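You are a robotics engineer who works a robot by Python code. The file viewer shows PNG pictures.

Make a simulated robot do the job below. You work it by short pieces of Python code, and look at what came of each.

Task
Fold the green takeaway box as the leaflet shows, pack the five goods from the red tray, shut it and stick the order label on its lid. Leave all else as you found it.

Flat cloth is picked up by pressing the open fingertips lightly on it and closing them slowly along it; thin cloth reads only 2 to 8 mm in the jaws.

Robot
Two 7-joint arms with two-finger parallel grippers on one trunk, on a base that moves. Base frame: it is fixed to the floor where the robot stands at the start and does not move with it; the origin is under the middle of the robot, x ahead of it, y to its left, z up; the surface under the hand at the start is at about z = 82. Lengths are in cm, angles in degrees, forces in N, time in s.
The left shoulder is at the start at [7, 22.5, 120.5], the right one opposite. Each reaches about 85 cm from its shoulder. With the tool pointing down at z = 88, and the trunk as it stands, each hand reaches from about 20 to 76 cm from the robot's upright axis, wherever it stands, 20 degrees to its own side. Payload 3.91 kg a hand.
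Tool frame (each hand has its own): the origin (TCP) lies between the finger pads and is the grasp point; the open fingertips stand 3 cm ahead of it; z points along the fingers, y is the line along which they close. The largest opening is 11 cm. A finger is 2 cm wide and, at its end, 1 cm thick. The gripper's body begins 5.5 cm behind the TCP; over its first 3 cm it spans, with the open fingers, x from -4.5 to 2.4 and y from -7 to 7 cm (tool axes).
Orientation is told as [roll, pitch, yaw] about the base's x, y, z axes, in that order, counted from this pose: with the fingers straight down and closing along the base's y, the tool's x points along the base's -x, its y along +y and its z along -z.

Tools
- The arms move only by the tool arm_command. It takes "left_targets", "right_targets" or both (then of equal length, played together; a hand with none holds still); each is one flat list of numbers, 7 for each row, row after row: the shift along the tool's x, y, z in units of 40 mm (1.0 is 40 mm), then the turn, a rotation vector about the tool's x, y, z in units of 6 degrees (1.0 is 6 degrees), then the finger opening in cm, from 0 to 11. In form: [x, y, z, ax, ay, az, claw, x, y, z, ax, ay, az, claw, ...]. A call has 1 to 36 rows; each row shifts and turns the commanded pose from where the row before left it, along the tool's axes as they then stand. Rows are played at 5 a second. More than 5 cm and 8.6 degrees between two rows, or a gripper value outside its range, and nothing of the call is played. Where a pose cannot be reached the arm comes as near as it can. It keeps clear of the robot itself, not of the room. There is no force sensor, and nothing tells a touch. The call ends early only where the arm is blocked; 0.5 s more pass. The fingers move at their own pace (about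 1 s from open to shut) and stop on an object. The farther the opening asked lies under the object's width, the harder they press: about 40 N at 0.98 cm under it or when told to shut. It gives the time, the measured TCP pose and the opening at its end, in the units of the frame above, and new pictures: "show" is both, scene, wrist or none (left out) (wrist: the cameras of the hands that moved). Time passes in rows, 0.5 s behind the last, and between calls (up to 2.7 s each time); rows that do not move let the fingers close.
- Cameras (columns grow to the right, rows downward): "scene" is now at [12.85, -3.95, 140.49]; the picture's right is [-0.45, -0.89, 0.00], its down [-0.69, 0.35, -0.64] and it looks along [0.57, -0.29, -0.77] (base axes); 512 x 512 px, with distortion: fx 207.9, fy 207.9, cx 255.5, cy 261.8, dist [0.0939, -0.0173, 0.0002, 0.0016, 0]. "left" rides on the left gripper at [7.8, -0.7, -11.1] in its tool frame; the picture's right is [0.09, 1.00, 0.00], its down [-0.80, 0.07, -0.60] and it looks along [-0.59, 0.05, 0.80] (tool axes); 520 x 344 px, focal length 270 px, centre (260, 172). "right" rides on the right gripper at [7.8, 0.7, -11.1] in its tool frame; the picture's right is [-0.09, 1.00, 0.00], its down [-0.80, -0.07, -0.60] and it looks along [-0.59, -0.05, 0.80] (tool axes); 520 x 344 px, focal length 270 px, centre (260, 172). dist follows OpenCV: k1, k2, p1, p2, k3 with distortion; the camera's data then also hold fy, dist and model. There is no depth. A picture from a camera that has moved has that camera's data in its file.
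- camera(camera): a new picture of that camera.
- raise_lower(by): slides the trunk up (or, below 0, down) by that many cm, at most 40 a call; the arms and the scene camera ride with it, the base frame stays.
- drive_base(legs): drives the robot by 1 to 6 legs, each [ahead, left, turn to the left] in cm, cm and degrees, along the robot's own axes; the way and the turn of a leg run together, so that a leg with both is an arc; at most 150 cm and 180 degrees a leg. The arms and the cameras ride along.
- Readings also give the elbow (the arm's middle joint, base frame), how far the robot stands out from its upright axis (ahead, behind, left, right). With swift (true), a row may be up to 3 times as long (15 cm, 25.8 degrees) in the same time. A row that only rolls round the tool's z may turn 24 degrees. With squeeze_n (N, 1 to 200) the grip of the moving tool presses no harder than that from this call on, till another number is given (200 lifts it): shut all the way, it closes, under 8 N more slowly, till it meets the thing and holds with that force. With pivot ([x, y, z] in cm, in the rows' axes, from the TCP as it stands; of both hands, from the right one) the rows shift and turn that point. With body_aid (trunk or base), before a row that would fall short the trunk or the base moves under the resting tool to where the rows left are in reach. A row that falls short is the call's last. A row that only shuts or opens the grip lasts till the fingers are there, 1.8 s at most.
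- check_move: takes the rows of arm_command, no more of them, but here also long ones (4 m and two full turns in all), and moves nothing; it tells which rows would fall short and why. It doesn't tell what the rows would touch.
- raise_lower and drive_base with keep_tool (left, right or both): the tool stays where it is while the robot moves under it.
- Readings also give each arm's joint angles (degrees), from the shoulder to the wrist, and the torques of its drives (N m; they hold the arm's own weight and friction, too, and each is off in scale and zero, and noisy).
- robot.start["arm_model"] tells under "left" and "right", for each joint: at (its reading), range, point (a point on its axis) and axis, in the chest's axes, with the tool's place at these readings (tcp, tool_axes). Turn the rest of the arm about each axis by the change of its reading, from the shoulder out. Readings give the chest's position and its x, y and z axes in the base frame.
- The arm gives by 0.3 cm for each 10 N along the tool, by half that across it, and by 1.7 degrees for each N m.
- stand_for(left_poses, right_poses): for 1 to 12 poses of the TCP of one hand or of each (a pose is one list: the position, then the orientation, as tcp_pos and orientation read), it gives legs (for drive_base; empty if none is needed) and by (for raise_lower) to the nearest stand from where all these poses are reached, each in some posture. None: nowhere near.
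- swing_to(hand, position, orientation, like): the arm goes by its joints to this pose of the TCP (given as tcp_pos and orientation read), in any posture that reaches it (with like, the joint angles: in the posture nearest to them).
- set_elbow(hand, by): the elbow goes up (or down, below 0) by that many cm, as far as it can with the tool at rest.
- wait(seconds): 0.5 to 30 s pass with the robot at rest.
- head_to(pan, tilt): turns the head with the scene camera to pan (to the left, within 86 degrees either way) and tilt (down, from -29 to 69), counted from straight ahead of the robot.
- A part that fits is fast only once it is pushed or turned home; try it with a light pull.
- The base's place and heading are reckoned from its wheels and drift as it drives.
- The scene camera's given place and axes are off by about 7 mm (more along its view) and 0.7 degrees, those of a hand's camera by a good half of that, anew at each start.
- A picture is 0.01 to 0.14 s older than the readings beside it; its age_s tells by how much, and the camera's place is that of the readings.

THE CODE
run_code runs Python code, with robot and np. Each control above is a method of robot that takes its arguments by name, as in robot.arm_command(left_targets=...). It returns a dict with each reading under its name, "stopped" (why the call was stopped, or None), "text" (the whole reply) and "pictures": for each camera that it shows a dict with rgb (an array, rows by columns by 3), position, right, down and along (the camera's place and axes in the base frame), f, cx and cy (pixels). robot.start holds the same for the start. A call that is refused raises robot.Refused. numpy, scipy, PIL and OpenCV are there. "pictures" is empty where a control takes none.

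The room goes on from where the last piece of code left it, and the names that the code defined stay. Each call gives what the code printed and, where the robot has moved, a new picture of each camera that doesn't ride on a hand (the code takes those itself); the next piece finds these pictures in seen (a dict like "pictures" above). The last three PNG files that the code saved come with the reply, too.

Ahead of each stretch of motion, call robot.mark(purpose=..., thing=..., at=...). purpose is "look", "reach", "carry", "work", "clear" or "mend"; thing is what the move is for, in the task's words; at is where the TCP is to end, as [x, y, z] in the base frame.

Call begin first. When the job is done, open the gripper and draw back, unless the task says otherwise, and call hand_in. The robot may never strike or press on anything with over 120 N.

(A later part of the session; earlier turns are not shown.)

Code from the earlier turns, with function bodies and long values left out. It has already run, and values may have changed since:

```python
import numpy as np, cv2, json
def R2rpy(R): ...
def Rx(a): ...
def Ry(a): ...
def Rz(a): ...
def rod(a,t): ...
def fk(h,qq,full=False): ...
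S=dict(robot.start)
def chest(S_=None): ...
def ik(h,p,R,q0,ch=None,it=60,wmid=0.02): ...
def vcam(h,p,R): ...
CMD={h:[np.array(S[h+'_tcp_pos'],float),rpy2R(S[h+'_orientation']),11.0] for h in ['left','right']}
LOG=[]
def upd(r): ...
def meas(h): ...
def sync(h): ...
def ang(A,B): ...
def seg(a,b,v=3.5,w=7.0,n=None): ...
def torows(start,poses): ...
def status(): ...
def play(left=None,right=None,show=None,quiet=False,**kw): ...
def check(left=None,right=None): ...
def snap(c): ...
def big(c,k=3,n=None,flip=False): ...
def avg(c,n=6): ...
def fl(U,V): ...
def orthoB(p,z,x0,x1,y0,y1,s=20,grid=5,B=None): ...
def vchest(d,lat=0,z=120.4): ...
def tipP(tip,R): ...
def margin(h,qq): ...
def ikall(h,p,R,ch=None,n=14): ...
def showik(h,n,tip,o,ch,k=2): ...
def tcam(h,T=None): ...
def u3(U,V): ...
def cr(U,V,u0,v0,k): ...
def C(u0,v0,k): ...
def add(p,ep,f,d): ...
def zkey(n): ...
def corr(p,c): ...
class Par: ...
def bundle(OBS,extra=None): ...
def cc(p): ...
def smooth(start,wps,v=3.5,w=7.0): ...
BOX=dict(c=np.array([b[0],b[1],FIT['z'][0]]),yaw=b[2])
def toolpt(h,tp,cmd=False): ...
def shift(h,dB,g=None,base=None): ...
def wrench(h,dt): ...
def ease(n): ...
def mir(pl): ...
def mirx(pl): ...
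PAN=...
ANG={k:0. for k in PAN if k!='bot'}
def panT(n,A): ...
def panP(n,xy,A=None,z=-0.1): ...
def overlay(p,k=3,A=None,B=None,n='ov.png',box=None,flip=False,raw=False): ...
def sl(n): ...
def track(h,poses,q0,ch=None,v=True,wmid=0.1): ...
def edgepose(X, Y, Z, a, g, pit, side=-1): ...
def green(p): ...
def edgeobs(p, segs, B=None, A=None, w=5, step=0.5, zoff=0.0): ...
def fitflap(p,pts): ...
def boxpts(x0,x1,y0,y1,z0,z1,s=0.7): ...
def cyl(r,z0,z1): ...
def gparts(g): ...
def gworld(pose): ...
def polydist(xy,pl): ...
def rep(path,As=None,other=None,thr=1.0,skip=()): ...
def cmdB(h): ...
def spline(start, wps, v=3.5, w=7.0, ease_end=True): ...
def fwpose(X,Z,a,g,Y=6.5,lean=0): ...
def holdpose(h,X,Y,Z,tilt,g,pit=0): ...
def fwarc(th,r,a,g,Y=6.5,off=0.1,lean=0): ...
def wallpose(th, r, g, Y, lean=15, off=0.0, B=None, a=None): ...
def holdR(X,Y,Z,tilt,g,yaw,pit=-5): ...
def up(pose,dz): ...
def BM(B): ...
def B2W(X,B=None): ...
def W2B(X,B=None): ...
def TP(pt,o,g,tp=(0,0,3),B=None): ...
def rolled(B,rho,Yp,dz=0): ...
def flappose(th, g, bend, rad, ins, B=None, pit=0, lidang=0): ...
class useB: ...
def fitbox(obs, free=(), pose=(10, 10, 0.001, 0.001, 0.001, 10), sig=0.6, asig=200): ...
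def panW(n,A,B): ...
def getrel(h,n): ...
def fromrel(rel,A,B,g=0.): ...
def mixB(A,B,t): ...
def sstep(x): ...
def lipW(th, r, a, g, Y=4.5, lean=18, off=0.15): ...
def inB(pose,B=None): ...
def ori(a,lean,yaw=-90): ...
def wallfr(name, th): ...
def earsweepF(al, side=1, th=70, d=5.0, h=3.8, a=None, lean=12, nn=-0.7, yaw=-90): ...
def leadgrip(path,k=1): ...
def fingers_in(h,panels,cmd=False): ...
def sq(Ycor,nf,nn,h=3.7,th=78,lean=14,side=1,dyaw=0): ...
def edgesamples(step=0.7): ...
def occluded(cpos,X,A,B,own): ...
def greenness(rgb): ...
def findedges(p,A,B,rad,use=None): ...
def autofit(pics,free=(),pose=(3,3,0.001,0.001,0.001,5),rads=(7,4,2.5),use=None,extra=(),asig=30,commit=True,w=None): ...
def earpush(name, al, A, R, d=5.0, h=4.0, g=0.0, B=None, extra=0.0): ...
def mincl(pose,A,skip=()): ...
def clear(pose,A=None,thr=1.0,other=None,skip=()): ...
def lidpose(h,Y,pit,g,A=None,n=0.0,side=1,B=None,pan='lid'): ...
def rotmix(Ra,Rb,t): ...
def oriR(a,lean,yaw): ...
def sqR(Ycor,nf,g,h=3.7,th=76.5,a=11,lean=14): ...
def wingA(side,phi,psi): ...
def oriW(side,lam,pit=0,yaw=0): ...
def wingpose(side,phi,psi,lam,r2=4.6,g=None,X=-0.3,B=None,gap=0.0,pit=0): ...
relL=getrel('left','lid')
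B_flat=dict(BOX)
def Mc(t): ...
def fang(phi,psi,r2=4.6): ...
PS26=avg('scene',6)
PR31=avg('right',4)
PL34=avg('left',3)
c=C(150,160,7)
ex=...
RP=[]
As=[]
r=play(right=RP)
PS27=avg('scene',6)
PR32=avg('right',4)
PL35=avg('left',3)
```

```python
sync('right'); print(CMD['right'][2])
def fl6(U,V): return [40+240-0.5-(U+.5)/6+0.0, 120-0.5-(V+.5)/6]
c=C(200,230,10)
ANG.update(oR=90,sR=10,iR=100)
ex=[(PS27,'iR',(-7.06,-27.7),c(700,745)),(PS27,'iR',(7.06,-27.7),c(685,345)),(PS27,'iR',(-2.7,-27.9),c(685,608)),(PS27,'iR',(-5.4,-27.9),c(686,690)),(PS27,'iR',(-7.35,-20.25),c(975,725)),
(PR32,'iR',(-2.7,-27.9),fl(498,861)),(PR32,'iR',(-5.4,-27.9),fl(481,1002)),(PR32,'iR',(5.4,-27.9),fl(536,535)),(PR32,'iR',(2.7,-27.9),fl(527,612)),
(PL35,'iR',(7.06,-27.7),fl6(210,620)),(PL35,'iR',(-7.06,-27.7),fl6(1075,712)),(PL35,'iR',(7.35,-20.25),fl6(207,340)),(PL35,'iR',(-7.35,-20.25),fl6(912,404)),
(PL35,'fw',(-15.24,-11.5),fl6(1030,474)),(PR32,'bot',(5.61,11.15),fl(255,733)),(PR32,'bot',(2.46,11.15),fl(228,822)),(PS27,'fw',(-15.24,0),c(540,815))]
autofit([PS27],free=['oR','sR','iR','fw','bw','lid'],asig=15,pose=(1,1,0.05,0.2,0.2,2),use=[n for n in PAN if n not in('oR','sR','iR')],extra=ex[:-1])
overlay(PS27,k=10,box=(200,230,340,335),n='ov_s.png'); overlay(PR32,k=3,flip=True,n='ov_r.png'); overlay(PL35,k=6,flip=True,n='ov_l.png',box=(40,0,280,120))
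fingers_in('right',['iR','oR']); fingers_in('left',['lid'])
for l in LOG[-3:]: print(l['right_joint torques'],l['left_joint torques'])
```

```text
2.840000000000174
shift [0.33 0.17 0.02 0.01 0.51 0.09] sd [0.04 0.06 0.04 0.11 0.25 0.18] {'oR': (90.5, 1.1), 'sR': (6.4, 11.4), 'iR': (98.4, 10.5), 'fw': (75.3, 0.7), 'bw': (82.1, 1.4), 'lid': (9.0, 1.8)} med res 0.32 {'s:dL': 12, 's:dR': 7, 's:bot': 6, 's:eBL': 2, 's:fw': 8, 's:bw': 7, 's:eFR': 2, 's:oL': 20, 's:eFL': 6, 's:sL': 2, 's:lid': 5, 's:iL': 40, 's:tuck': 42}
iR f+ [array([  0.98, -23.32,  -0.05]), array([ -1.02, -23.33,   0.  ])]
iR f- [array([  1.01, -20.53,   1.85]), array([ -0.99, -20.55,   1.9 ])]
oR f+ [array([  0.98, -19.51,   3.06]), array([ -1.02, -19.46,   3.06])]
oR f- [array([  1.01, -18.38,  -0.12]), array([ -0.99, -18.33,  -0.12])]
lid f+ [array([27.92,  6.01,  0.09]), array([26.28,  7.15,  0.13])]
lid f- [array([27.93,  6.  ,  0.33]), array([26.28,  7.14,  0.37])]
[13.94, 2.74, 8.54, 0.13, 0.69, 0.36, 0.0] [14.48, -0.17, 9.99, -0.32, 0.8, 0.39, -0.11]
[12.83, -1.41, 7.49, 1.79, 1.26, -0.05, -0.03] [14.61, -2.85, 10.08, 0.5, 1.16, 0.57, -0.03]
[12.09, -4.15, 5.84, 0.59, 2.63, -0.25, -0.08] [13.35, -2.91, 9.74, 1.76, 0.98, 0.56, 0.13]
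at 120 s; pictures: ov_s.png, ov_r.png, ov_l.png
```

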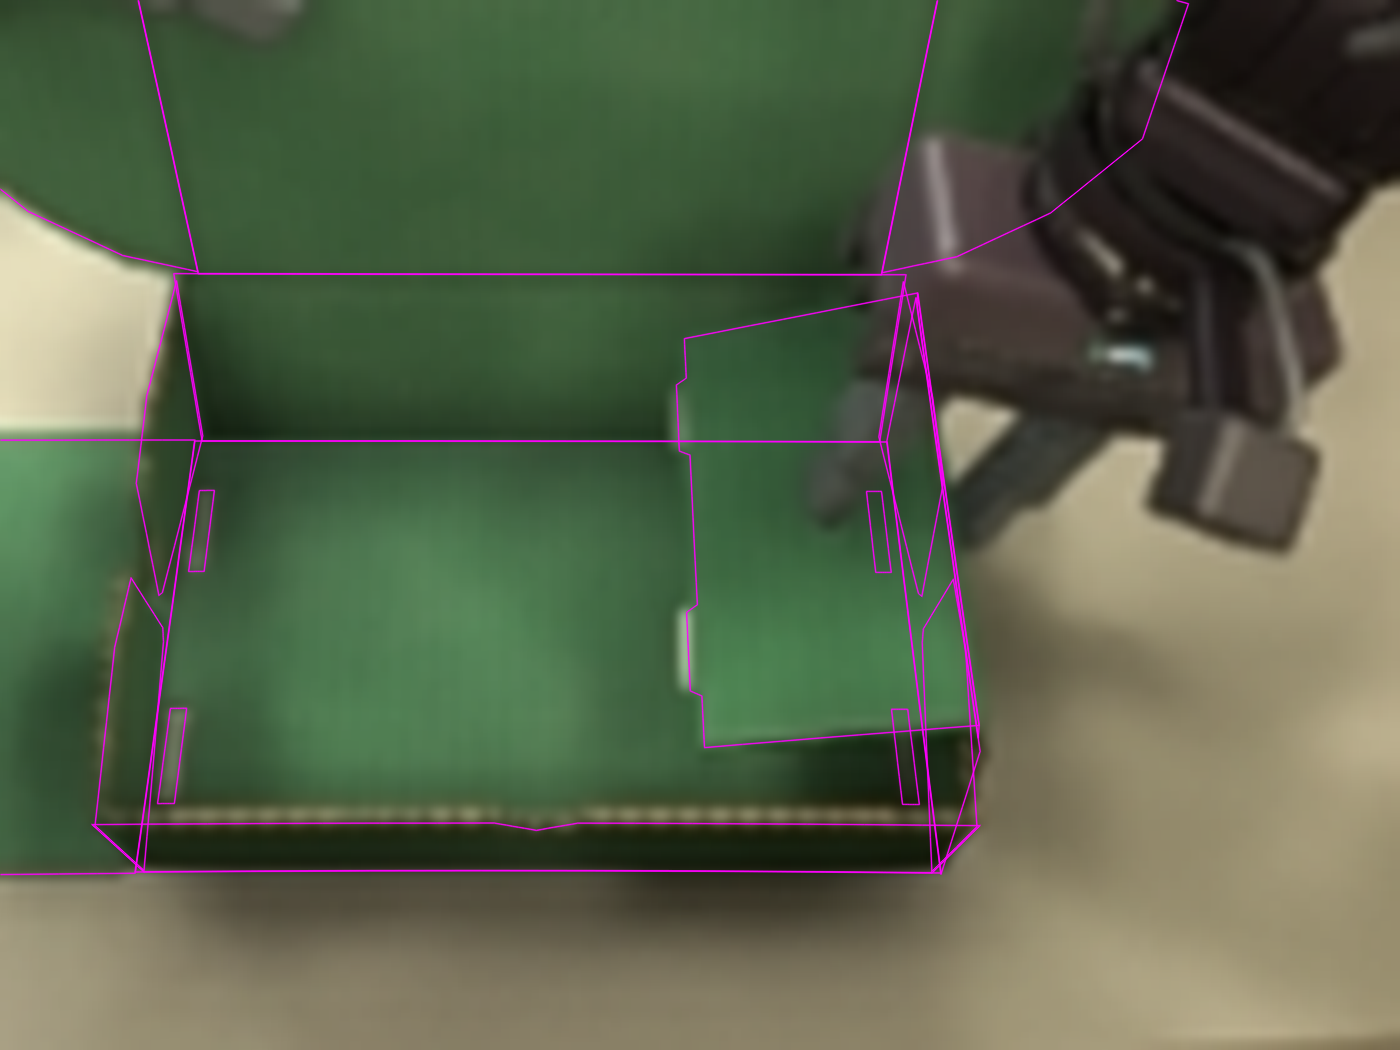

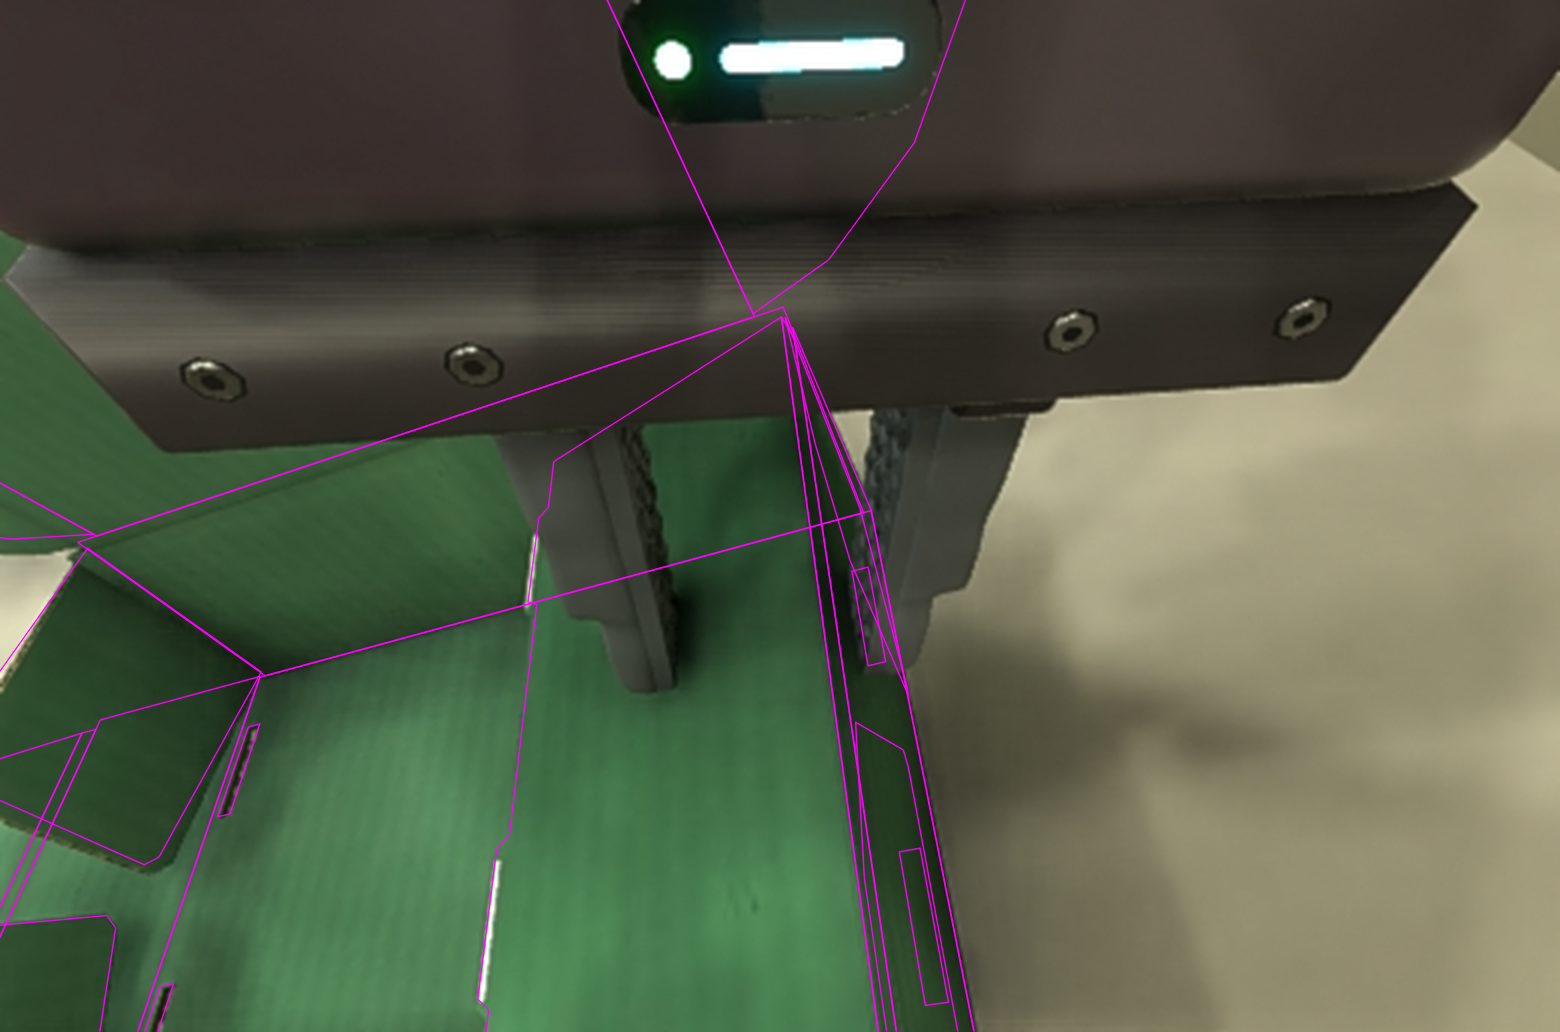

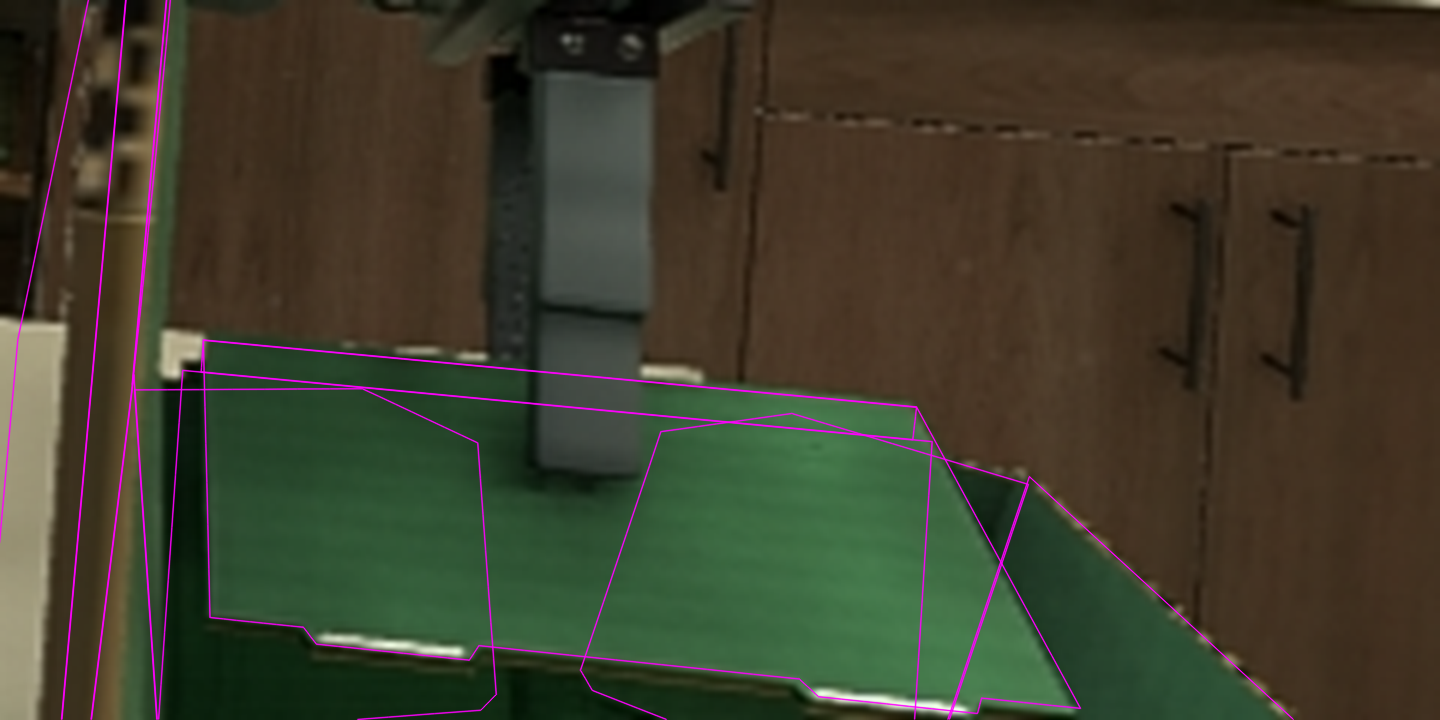

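```python
BOX.update(roll=0.,pitch=0.); BOX['c'][2]=82.25; ANG.update(bw=84,lid=5.3,sR=12,iR=93,oR=90.5,fw=75.5)
low=[fromrel(relL,dict(bw=b,lid=2.5),B_flat) for b in (84,80.5,78.5)]
o1=[low[-1][0],low[-1][1],3.5]
Rg=BM(BOX).T@o1[1]; Rh=ori(1,5,-90); t0=W2B(o1[0]+o1[1]@[0,0,3.05]); z=Rg[:,2]; print(t0,z)
wps=[TP(t0-4*z+[0.4,0,0],Rg,3.5,(0,0,3.05)),TP(t0-8*z+[0.2,0,0],rotmix(Rg,Rh,0.08),3.5,(0,0,3.05)),TP([7,15,22.0],rotmix(Rg,Rh,0.35),5,(0,0,3.05)),TP([1.8,13.5,16.5],rotmix(Rg,Rh,0.7),9,(0,0,3.05)),TP([0.3,11.7,10.5],Rh,9.6,(0,0,3.05))]
tr=spline(o1,wps,v=3.8,w=7.8)
LP=low+[o1]+tr
for p in LP: print(W2B(p[0]+p[1]@[0,0,3.05]),round(p[2],1))
for bw,lid in ((76,3),(70,1)):
    print(bw); rep(tr,[dict(bw=bw,lid=lid)]*len(tr),CMD['right'],thr=1.2)
b=CMD['right']; RP=[[b[0],b[1],3.9]]*len(LP)
track('left',LP,S['left_joint angles']); check(left=LP,right=RP)
```

```text
[10.82  6.29 18.82] [-0.09 -0.82 -0.56]
[ 8.99  6.3  19.03] 0.0
[10.16  6.29 18.92] 0.0
[10.82  6.29 18.82] 0.0
[10.82  6.29 18.82] 3.5
[11.37  8.22 20.11] 3.5
[11.68 11.14 22.27] 3.5
[11.51 13.34 23.22] 3.6
[ 8.89 14.58 22.57] 4.3
[ 6.24 15.03 21.61] 5.4
[ 3.92 14.52 19.62] 7.3
[ 2.09 13.68 17.09] 8.8
[ 1.07 12.95 14.59] 9.3
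[ 0.4  12.11 11.82] 9.6
[ 0.3 11.7 10.5] 9.6
76
  0 f+/lid 0.9, f+/tuck 0.9, f+/dL 0.9
  1 f+/lid 1.0, f+/tuck 0.9, f+/dL 1.0
70
  0 f+/lid 0.1, f+/tuck 0.3, f+/dL 0.1
  1 f+/lid 1.1, f+/tuck 1.1, f+/dL 1.0
0 [ 87  48 -87  86 -52  40  54] 0.0 0.0 m 32
1 [ 88  44 -89  80 -54  44  54] 0.0 0.0 m 30
2 [ 89  42 -90  76 -55  47  54] 0.0 0.0 m 29
3 [ 89  42 -91  76 -55  47  54] 0.0 0.0 m 29
4 [ 92  43 -93  74 -57  50  52] 0.0 0.0 m 27
5 [ 98  44 -97  72 -60  54  50] 0.0 0.0 m 24
6 [ 104   44 -102   71  -64   55   47] 0.0 0.0 m 20
7 [ 108   48 -104   80  -66   48   49] 0.0 0.0 m 18
8 [ 111   50 -105   89  -68   42   52] 0.0 0.0 m 16
9 [ 112   51 -106   97  -68   35   56] 0.0 0.0 m 16
10 [ 112   49 -107  103  -69   28   60] 0.0 0.0 m 15
11 [ 111   45 -109  106  -70   21   64] 0.0 0.0 m 14
12 [ 111   39 -111  107  -70   16   69] 0.0 0.0 m 14
13 [ 110   36 -113  106  -70   13   71] 0.0 0.0 m 14
every row is in reach
at 120 s; pictures: scene
```

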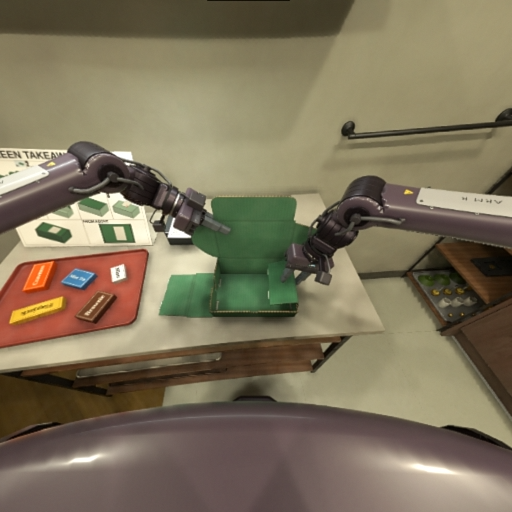

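```python
robot.mark(purpose='mend',thing='front and back walls of the green takeaway box (reach the left ears to stand both walls upright)',at=[float(x) for x in LP[-1][0]])
r=play(left=LP,right=RP)
ANG.update(bw=72,lid=2)
PS28=avg('scene',6); PR33=avg('right',4); PL36=avg('left',4)
autofit([PS28,PL36],free=['bw','lid'],asig=10,pose=(1,1,0.05,0.2,0.2,2),use=[n for n in PAN if n not in('oR','sR','iR')],rads=(10,6,3))
overlay(PS28,k=7,box=(150,160,370,350),n='ov_s.png'); overlay(PR33,k=3,flip=True,n='ov_r.png'); overlay(PL36,k=3,flip=True,n='ov_l.png')
```

```text
left [ 47.05 -17.23  95.77] [   1.5   -4.8 -116. ] gap 9.61 err [ 0.02 -0.13 -0.02] 0.5 q [108.1, 36.7, -109.9, 107.4, -71.9, 11.2, 70.6]
right [ 36.75 -37.63  91.58] [ 18.6  -1.1 -25.9] gap 4.05 err [ 0.1   0.26 -0.58] 0.5 q [95.8, 45.4, -104.7, 108.1, -61.6, 8.1, 153.2]
shift [-0.08  0.03  0.02  0.19  0.11 -0.08] sd [0.04 0.03 0.05 0.17 0.24 0.18] {'bw': (77.6, 0.7), 'lid': (-0.6, 1.0)} med res 0.38 {'s:dL': 2, 's:dR': 7, 's:bot': 7, 's:eBL': 5, 's:fw': 10, 's:bw': 6, 's:eFR': 3, 's:oL': 13, 's:eFL': 7, 's:sL': 1, 's:lid': 5, 's:iL': 39, 's:tuck': 43, 'l:dL': 12, 'l:bot': 1, 'l:eBL': 14, 'l:fw': 10, 'l:bw': 10, 'l:oL': 16, 'l:eFL': 13}
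at 124 s; pictures: scene, ov_s.png, ov_r.png, ov_l.png
```

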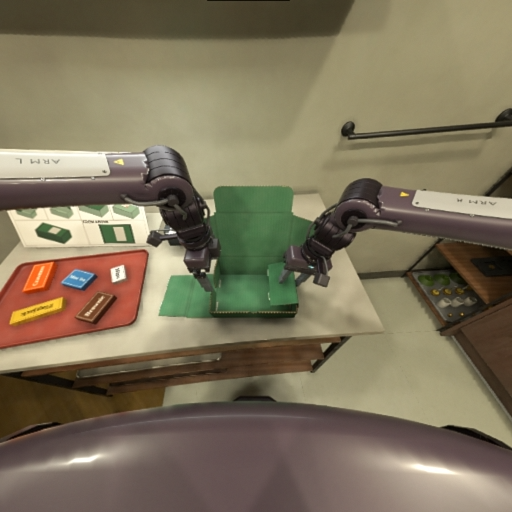

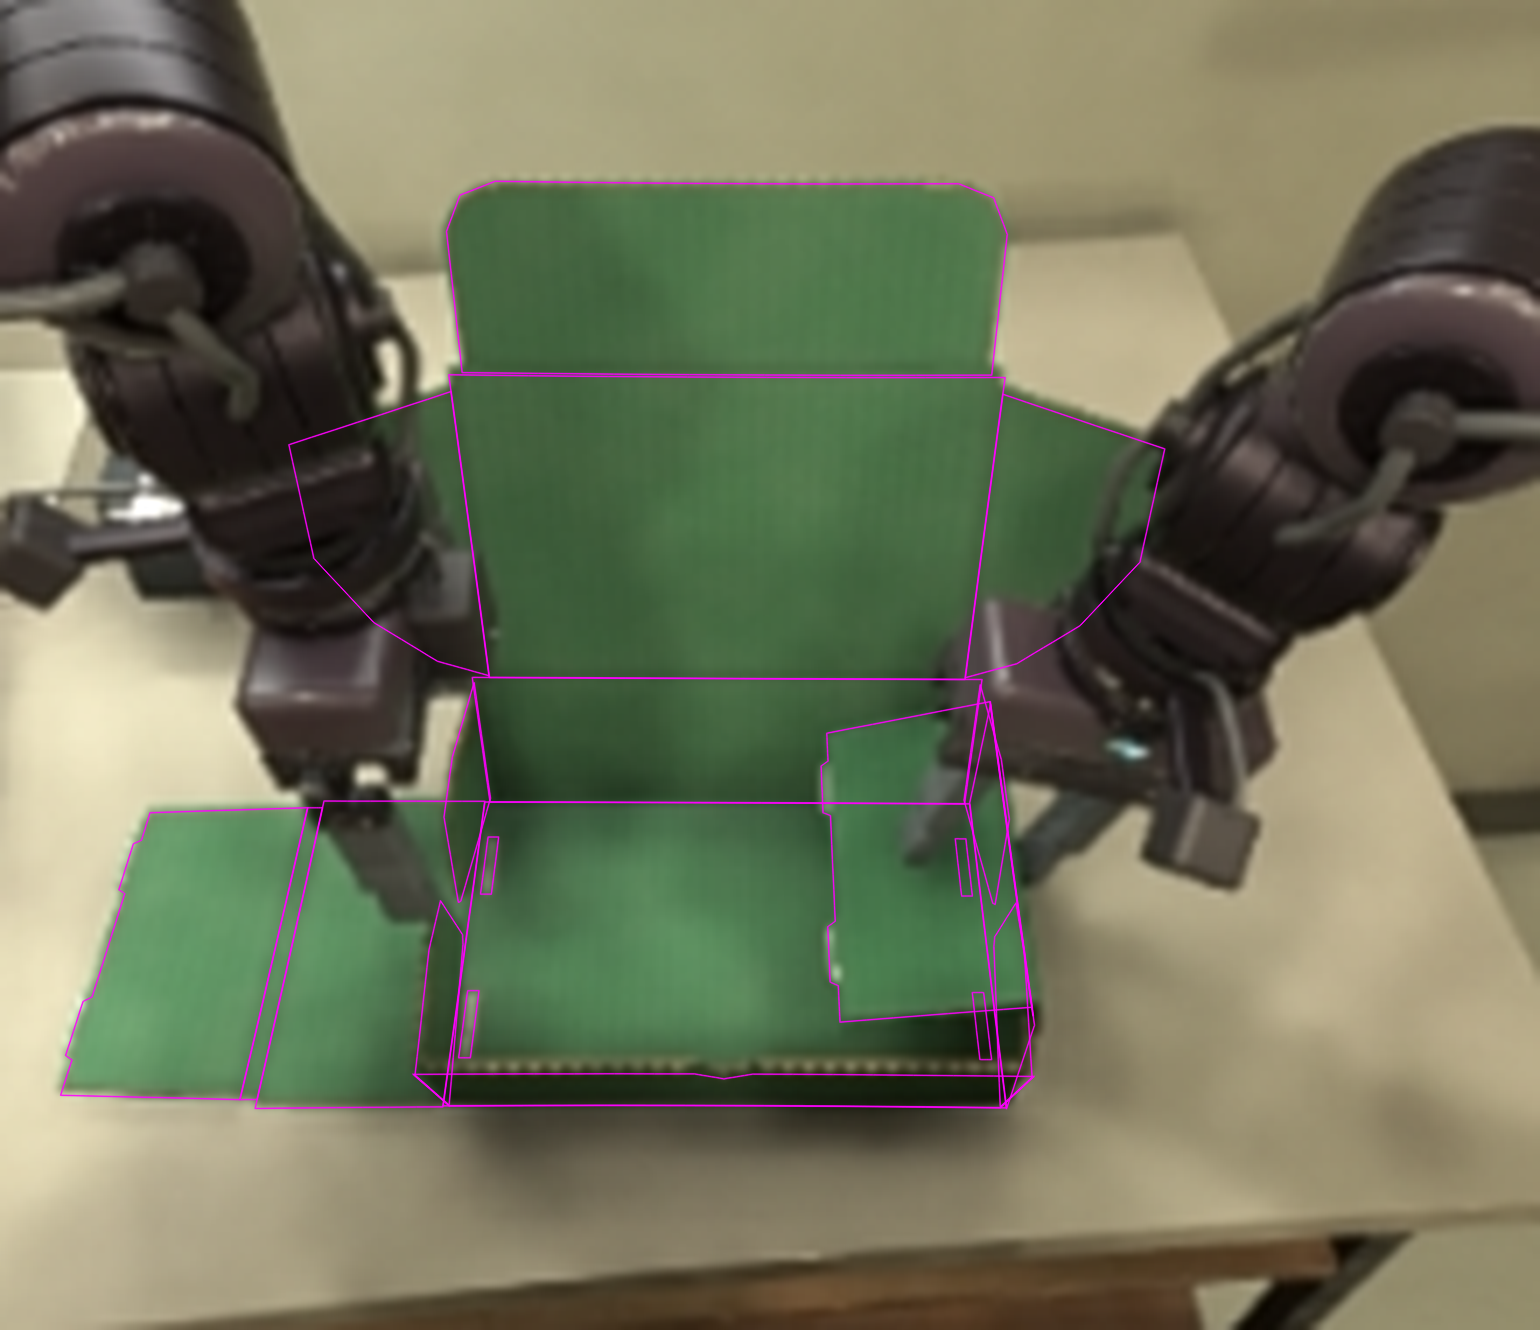

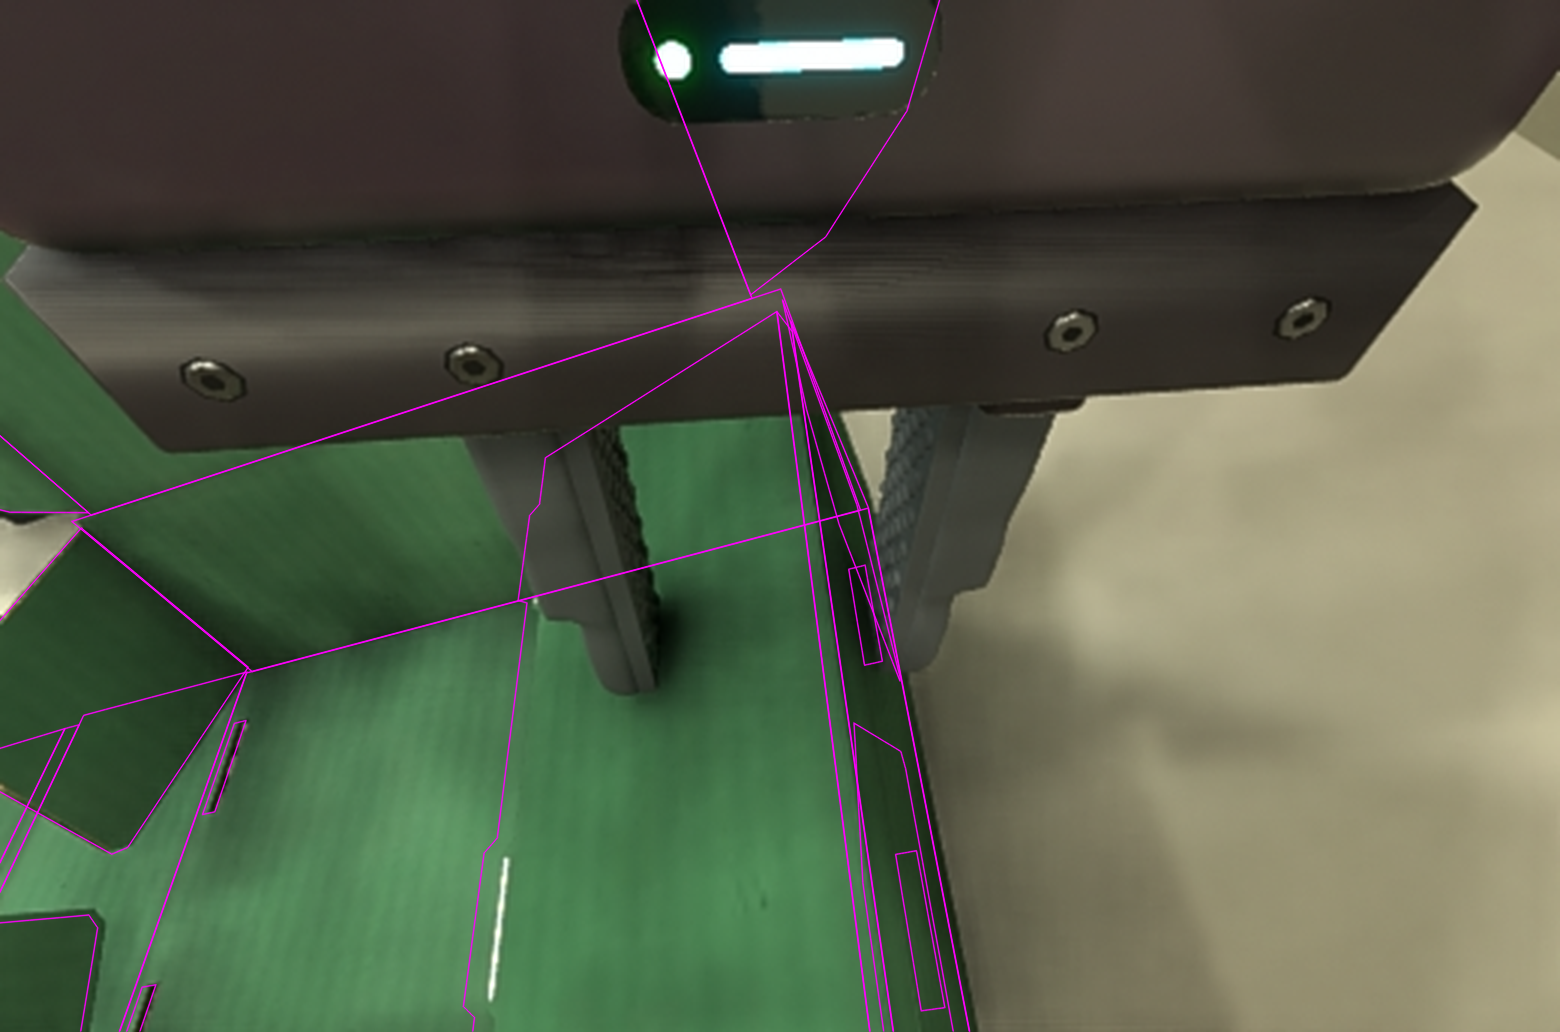

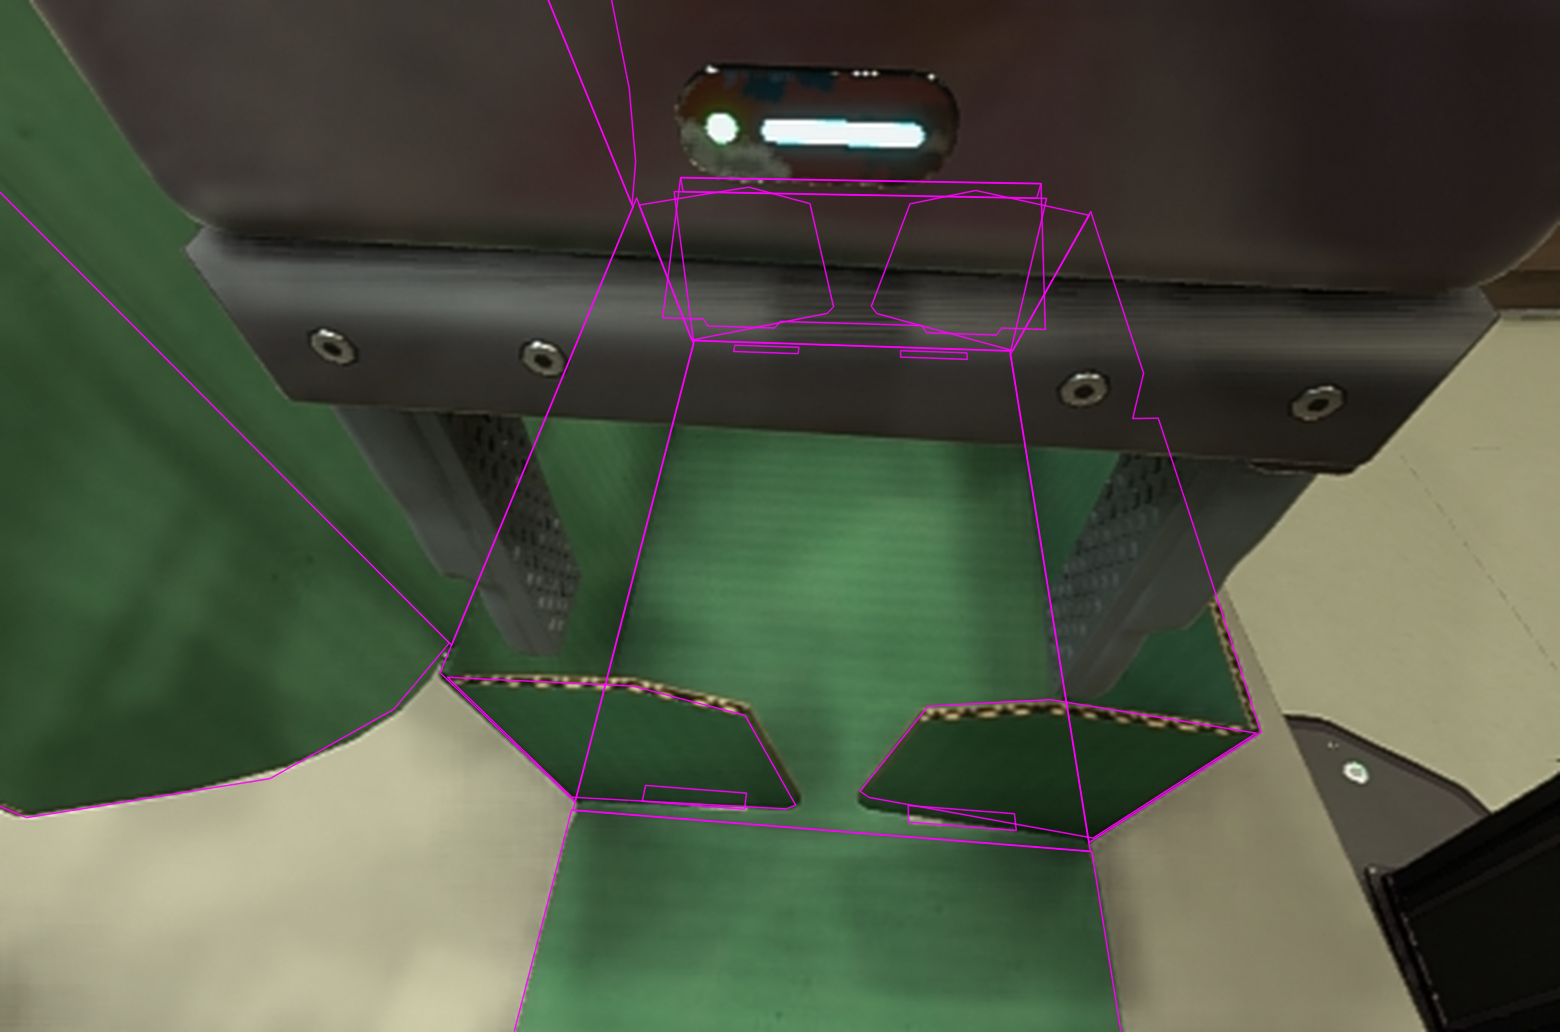

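```python
BOX.update(roll=0.,pitch=0.); BOX['c'][2]=82.25
ex=[(PL36,'eBL',(13.48,18.65),fl(748,707)),(PL36,'eBL',(8.1,18.55),fl(798,803)),(PL36,'eFL',(-13.48,18.65),fl(925,713)),(PL36,'eFL',(-8.1,18.55),fl(861,801)),(PL36,'eBL',(14.78,16.3),fl(633,682)),(PL36,'eFL',(-14.78,16.3),fl(1056,706)),(PL36,'fw',(-15.24,11.5),fl(1255,731)),(PL36,'bw',(15.4,11.55),fl(441,672))]
autofit([PS28,PL36],free=['bw','lid','fw','eFL','eBL'],asig=10,pose=(1,1,0.02,0.05,0.05,2),use=[n for n in PAN if n not in('oR','sR','iR','eFL','eBL')],rads=(4,3),extra=ex)
print(panP('eFL',(-14.78,16.3)),panP('eBL',(14.78,16.3)))
overlay(PL36,k=3,flip=True,n='ov_l.png')
def earpress(lf,lb,pre,lean=4,dY=0.0,B=None,ins=0.35):
    A=dict(ANG,fw=90-lf,bw=90-lb); f=panP('eFL',(-14.78,16.3),A); b=panP('eBL',(14.78,16.3),A)
    return TP([(f[0]+b[0])/2,(f[1]+b[1])/2+dY,(f[2]+b[2])/2-pre],ori(0,lean,-90),b[0]-f[0]-2*ins,(0,0,3.05),B)
lf,lb=90-ANG['fw'],90-ANG['bw']
LP=[earpress(lf,lb,-1.2),earpress(lf,lb,-0.1)]+[earpress(lf*t,lb*t,pre) for t,pre in ((0.85,0.1),(0.6,0.18),(0.35,0.2),(0.1,0.22),(-0.03,0.25))]
for p in LP: print(W2B(p[0]+p[1]@[0,0,3.05]),round(p[2],2))
p,R=meas('left'); print(W2B(p+R@[0,0,3.05]))
```

```text
shift [-0.02 -0.03  0.01  0.05  0.   -0.07] sd [0.04 0.03 0.03 0.09 0.05 0.1 ] {'bw': (77.5, 0.3), 'lid': (-0.6, 0.6), 'fw': (76.1, 0.3), 'eFL': (88.6, 0.3), 'eBL': (87.7, 0.4)} med res 0.36 {'s:dL': 2, 's:dR': 7, 's:bot': 7, 's:fw': 9, 's:bw': 5, 's:eFR': 3, 's:oL': 16, 's:sL': 1, 's:lid': 5, 's:iL': 40, 's:tuck': 43, 'l:dL': 12, 'l:bot': 1, 'l:fw': 9, 'l:bw': 10, 'l:oL': 18}
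[-4.74 11.62  7.92] [ 4.55 11.69  7.85]
[-0.09 11.65  9.09] 8.59
[-0.09 11.65  7.99] 8.59
[-0.08 11.65  7.68] 8.04
[-0.05 11.65  7.39] 7.15
[-0.03 11.65  7.14] 6.28
[-0.01 11.65  6.87] 5.43
[ 0.   11.65  6.7 ] 5.01
[ 0.47 11.61 10.46]
at 124 s; pictures: ov_l.png
```

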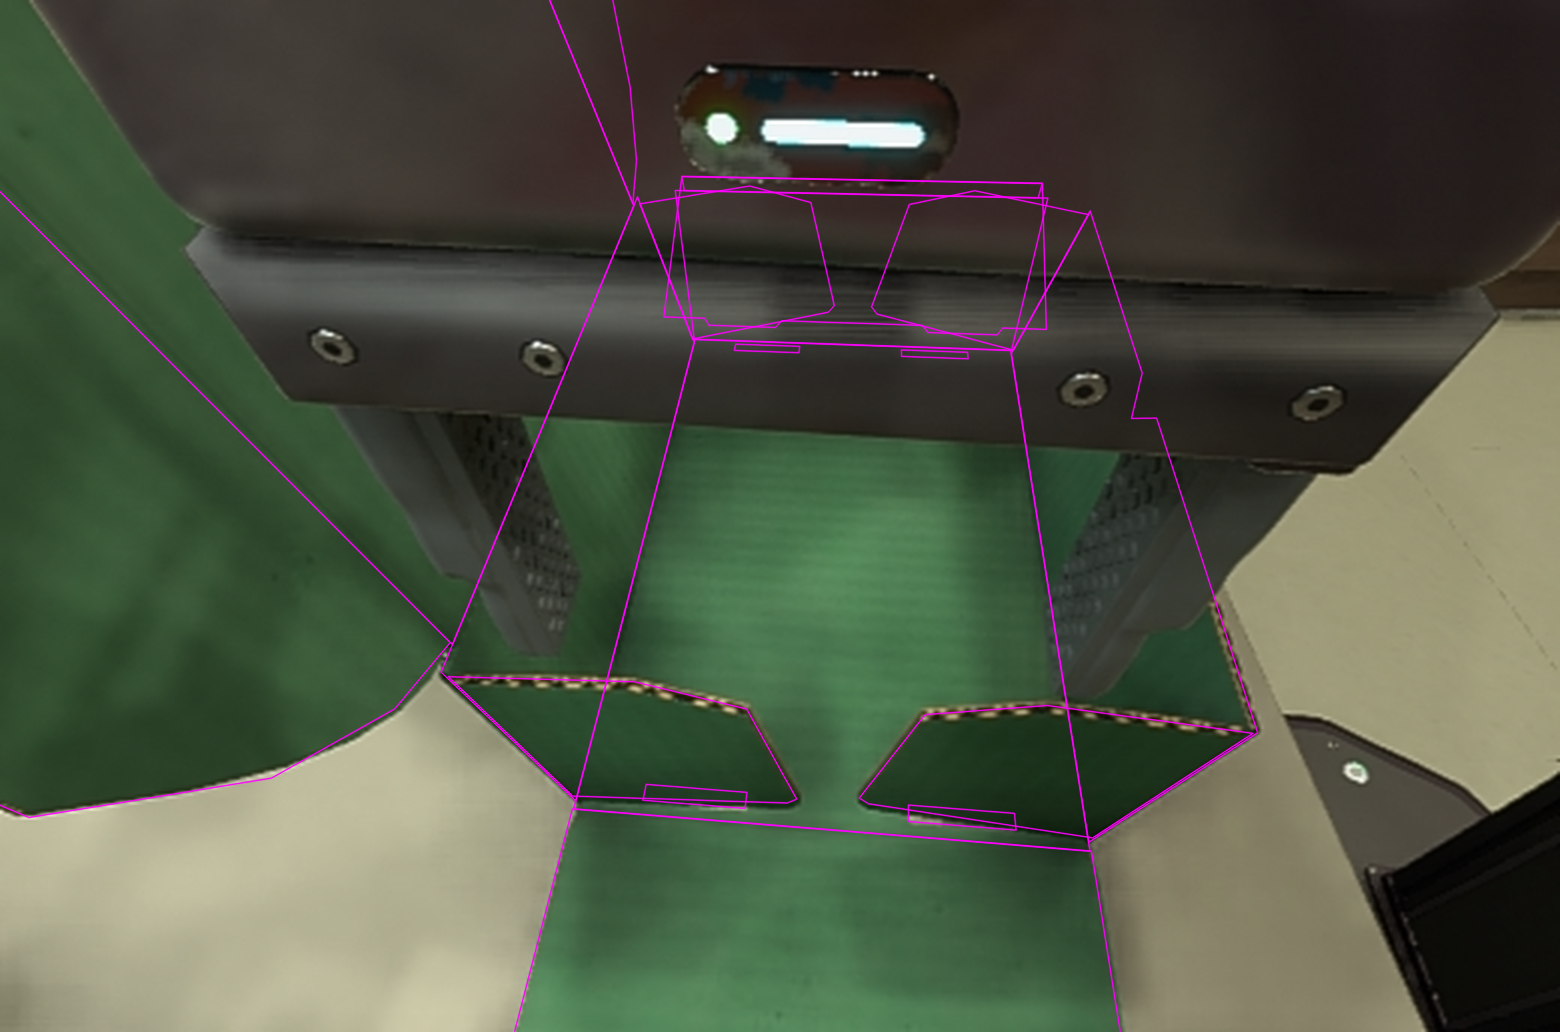

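```python
LP=[earpress(lf,lb,-1.2,ins=0.15),earpress(lf,lb,-0.1,ins=0.15)]+[earpress(lf*t,lb*t,pre,ins=0.2) for t,pre in ((0.85,0.1),(0.62,0.18),(0.39,0.2),(0.16,0.22),(-0.02,0.24))]
gs=[p[2] for p in LP]; LP=[[p[0],p[1],0.35*g+0.65*g2] for p,g,g2 in zip(LP,gs,gs[1:]+gs[-1:])]
b=CMD['right']; RP=[[b[0]+np.array([0,0,dz]),b[1],3.9] for dz in (0.1,0.5,0.8,0.8,0.8,0.8,0.8)]
robot.mark(purpose='mend',thing='front and back walls of the green takeaway box (press the ears down to stand both upright)',at=[float(x) for x in LP[-1][0]])
r=play(left=LP,right=RP)
ANG.update(bw=89,fw=89,lid=0)
PS29=avg('scene',6); PR34=avg('right',4); PL37=avg('left',4)
overlay(PS29,k=7,box=(150,160,370,350),n='ov_s.png'); overlay(PR34,k=3,flip=True,n='ov_r.png'); overlay(PL37,k=3,flip=True,n='ov_l.png')
```

```text
left [ 46.78 -17.26  92.57] [   0.6   -4.2 -115.9] gap 5.27 err [ 0.08 -0.2   0.54] 0.7 q [104.3, 35.3, -111.3, 105.9, -70.3, 8.3, 70.2]
right [ 36.61 -37.78  92.29] [ 18.5  -1.1 -25.8] gap 3.97 err [-0.04  0.11 -0.67] 0.6 q [96.4, 45.4, -104.3, 108.1, -62.4, 8.8, 153.2]
at 126 s; pictures: scene, ov_s.png, ov_r.png, ov_l.png
```

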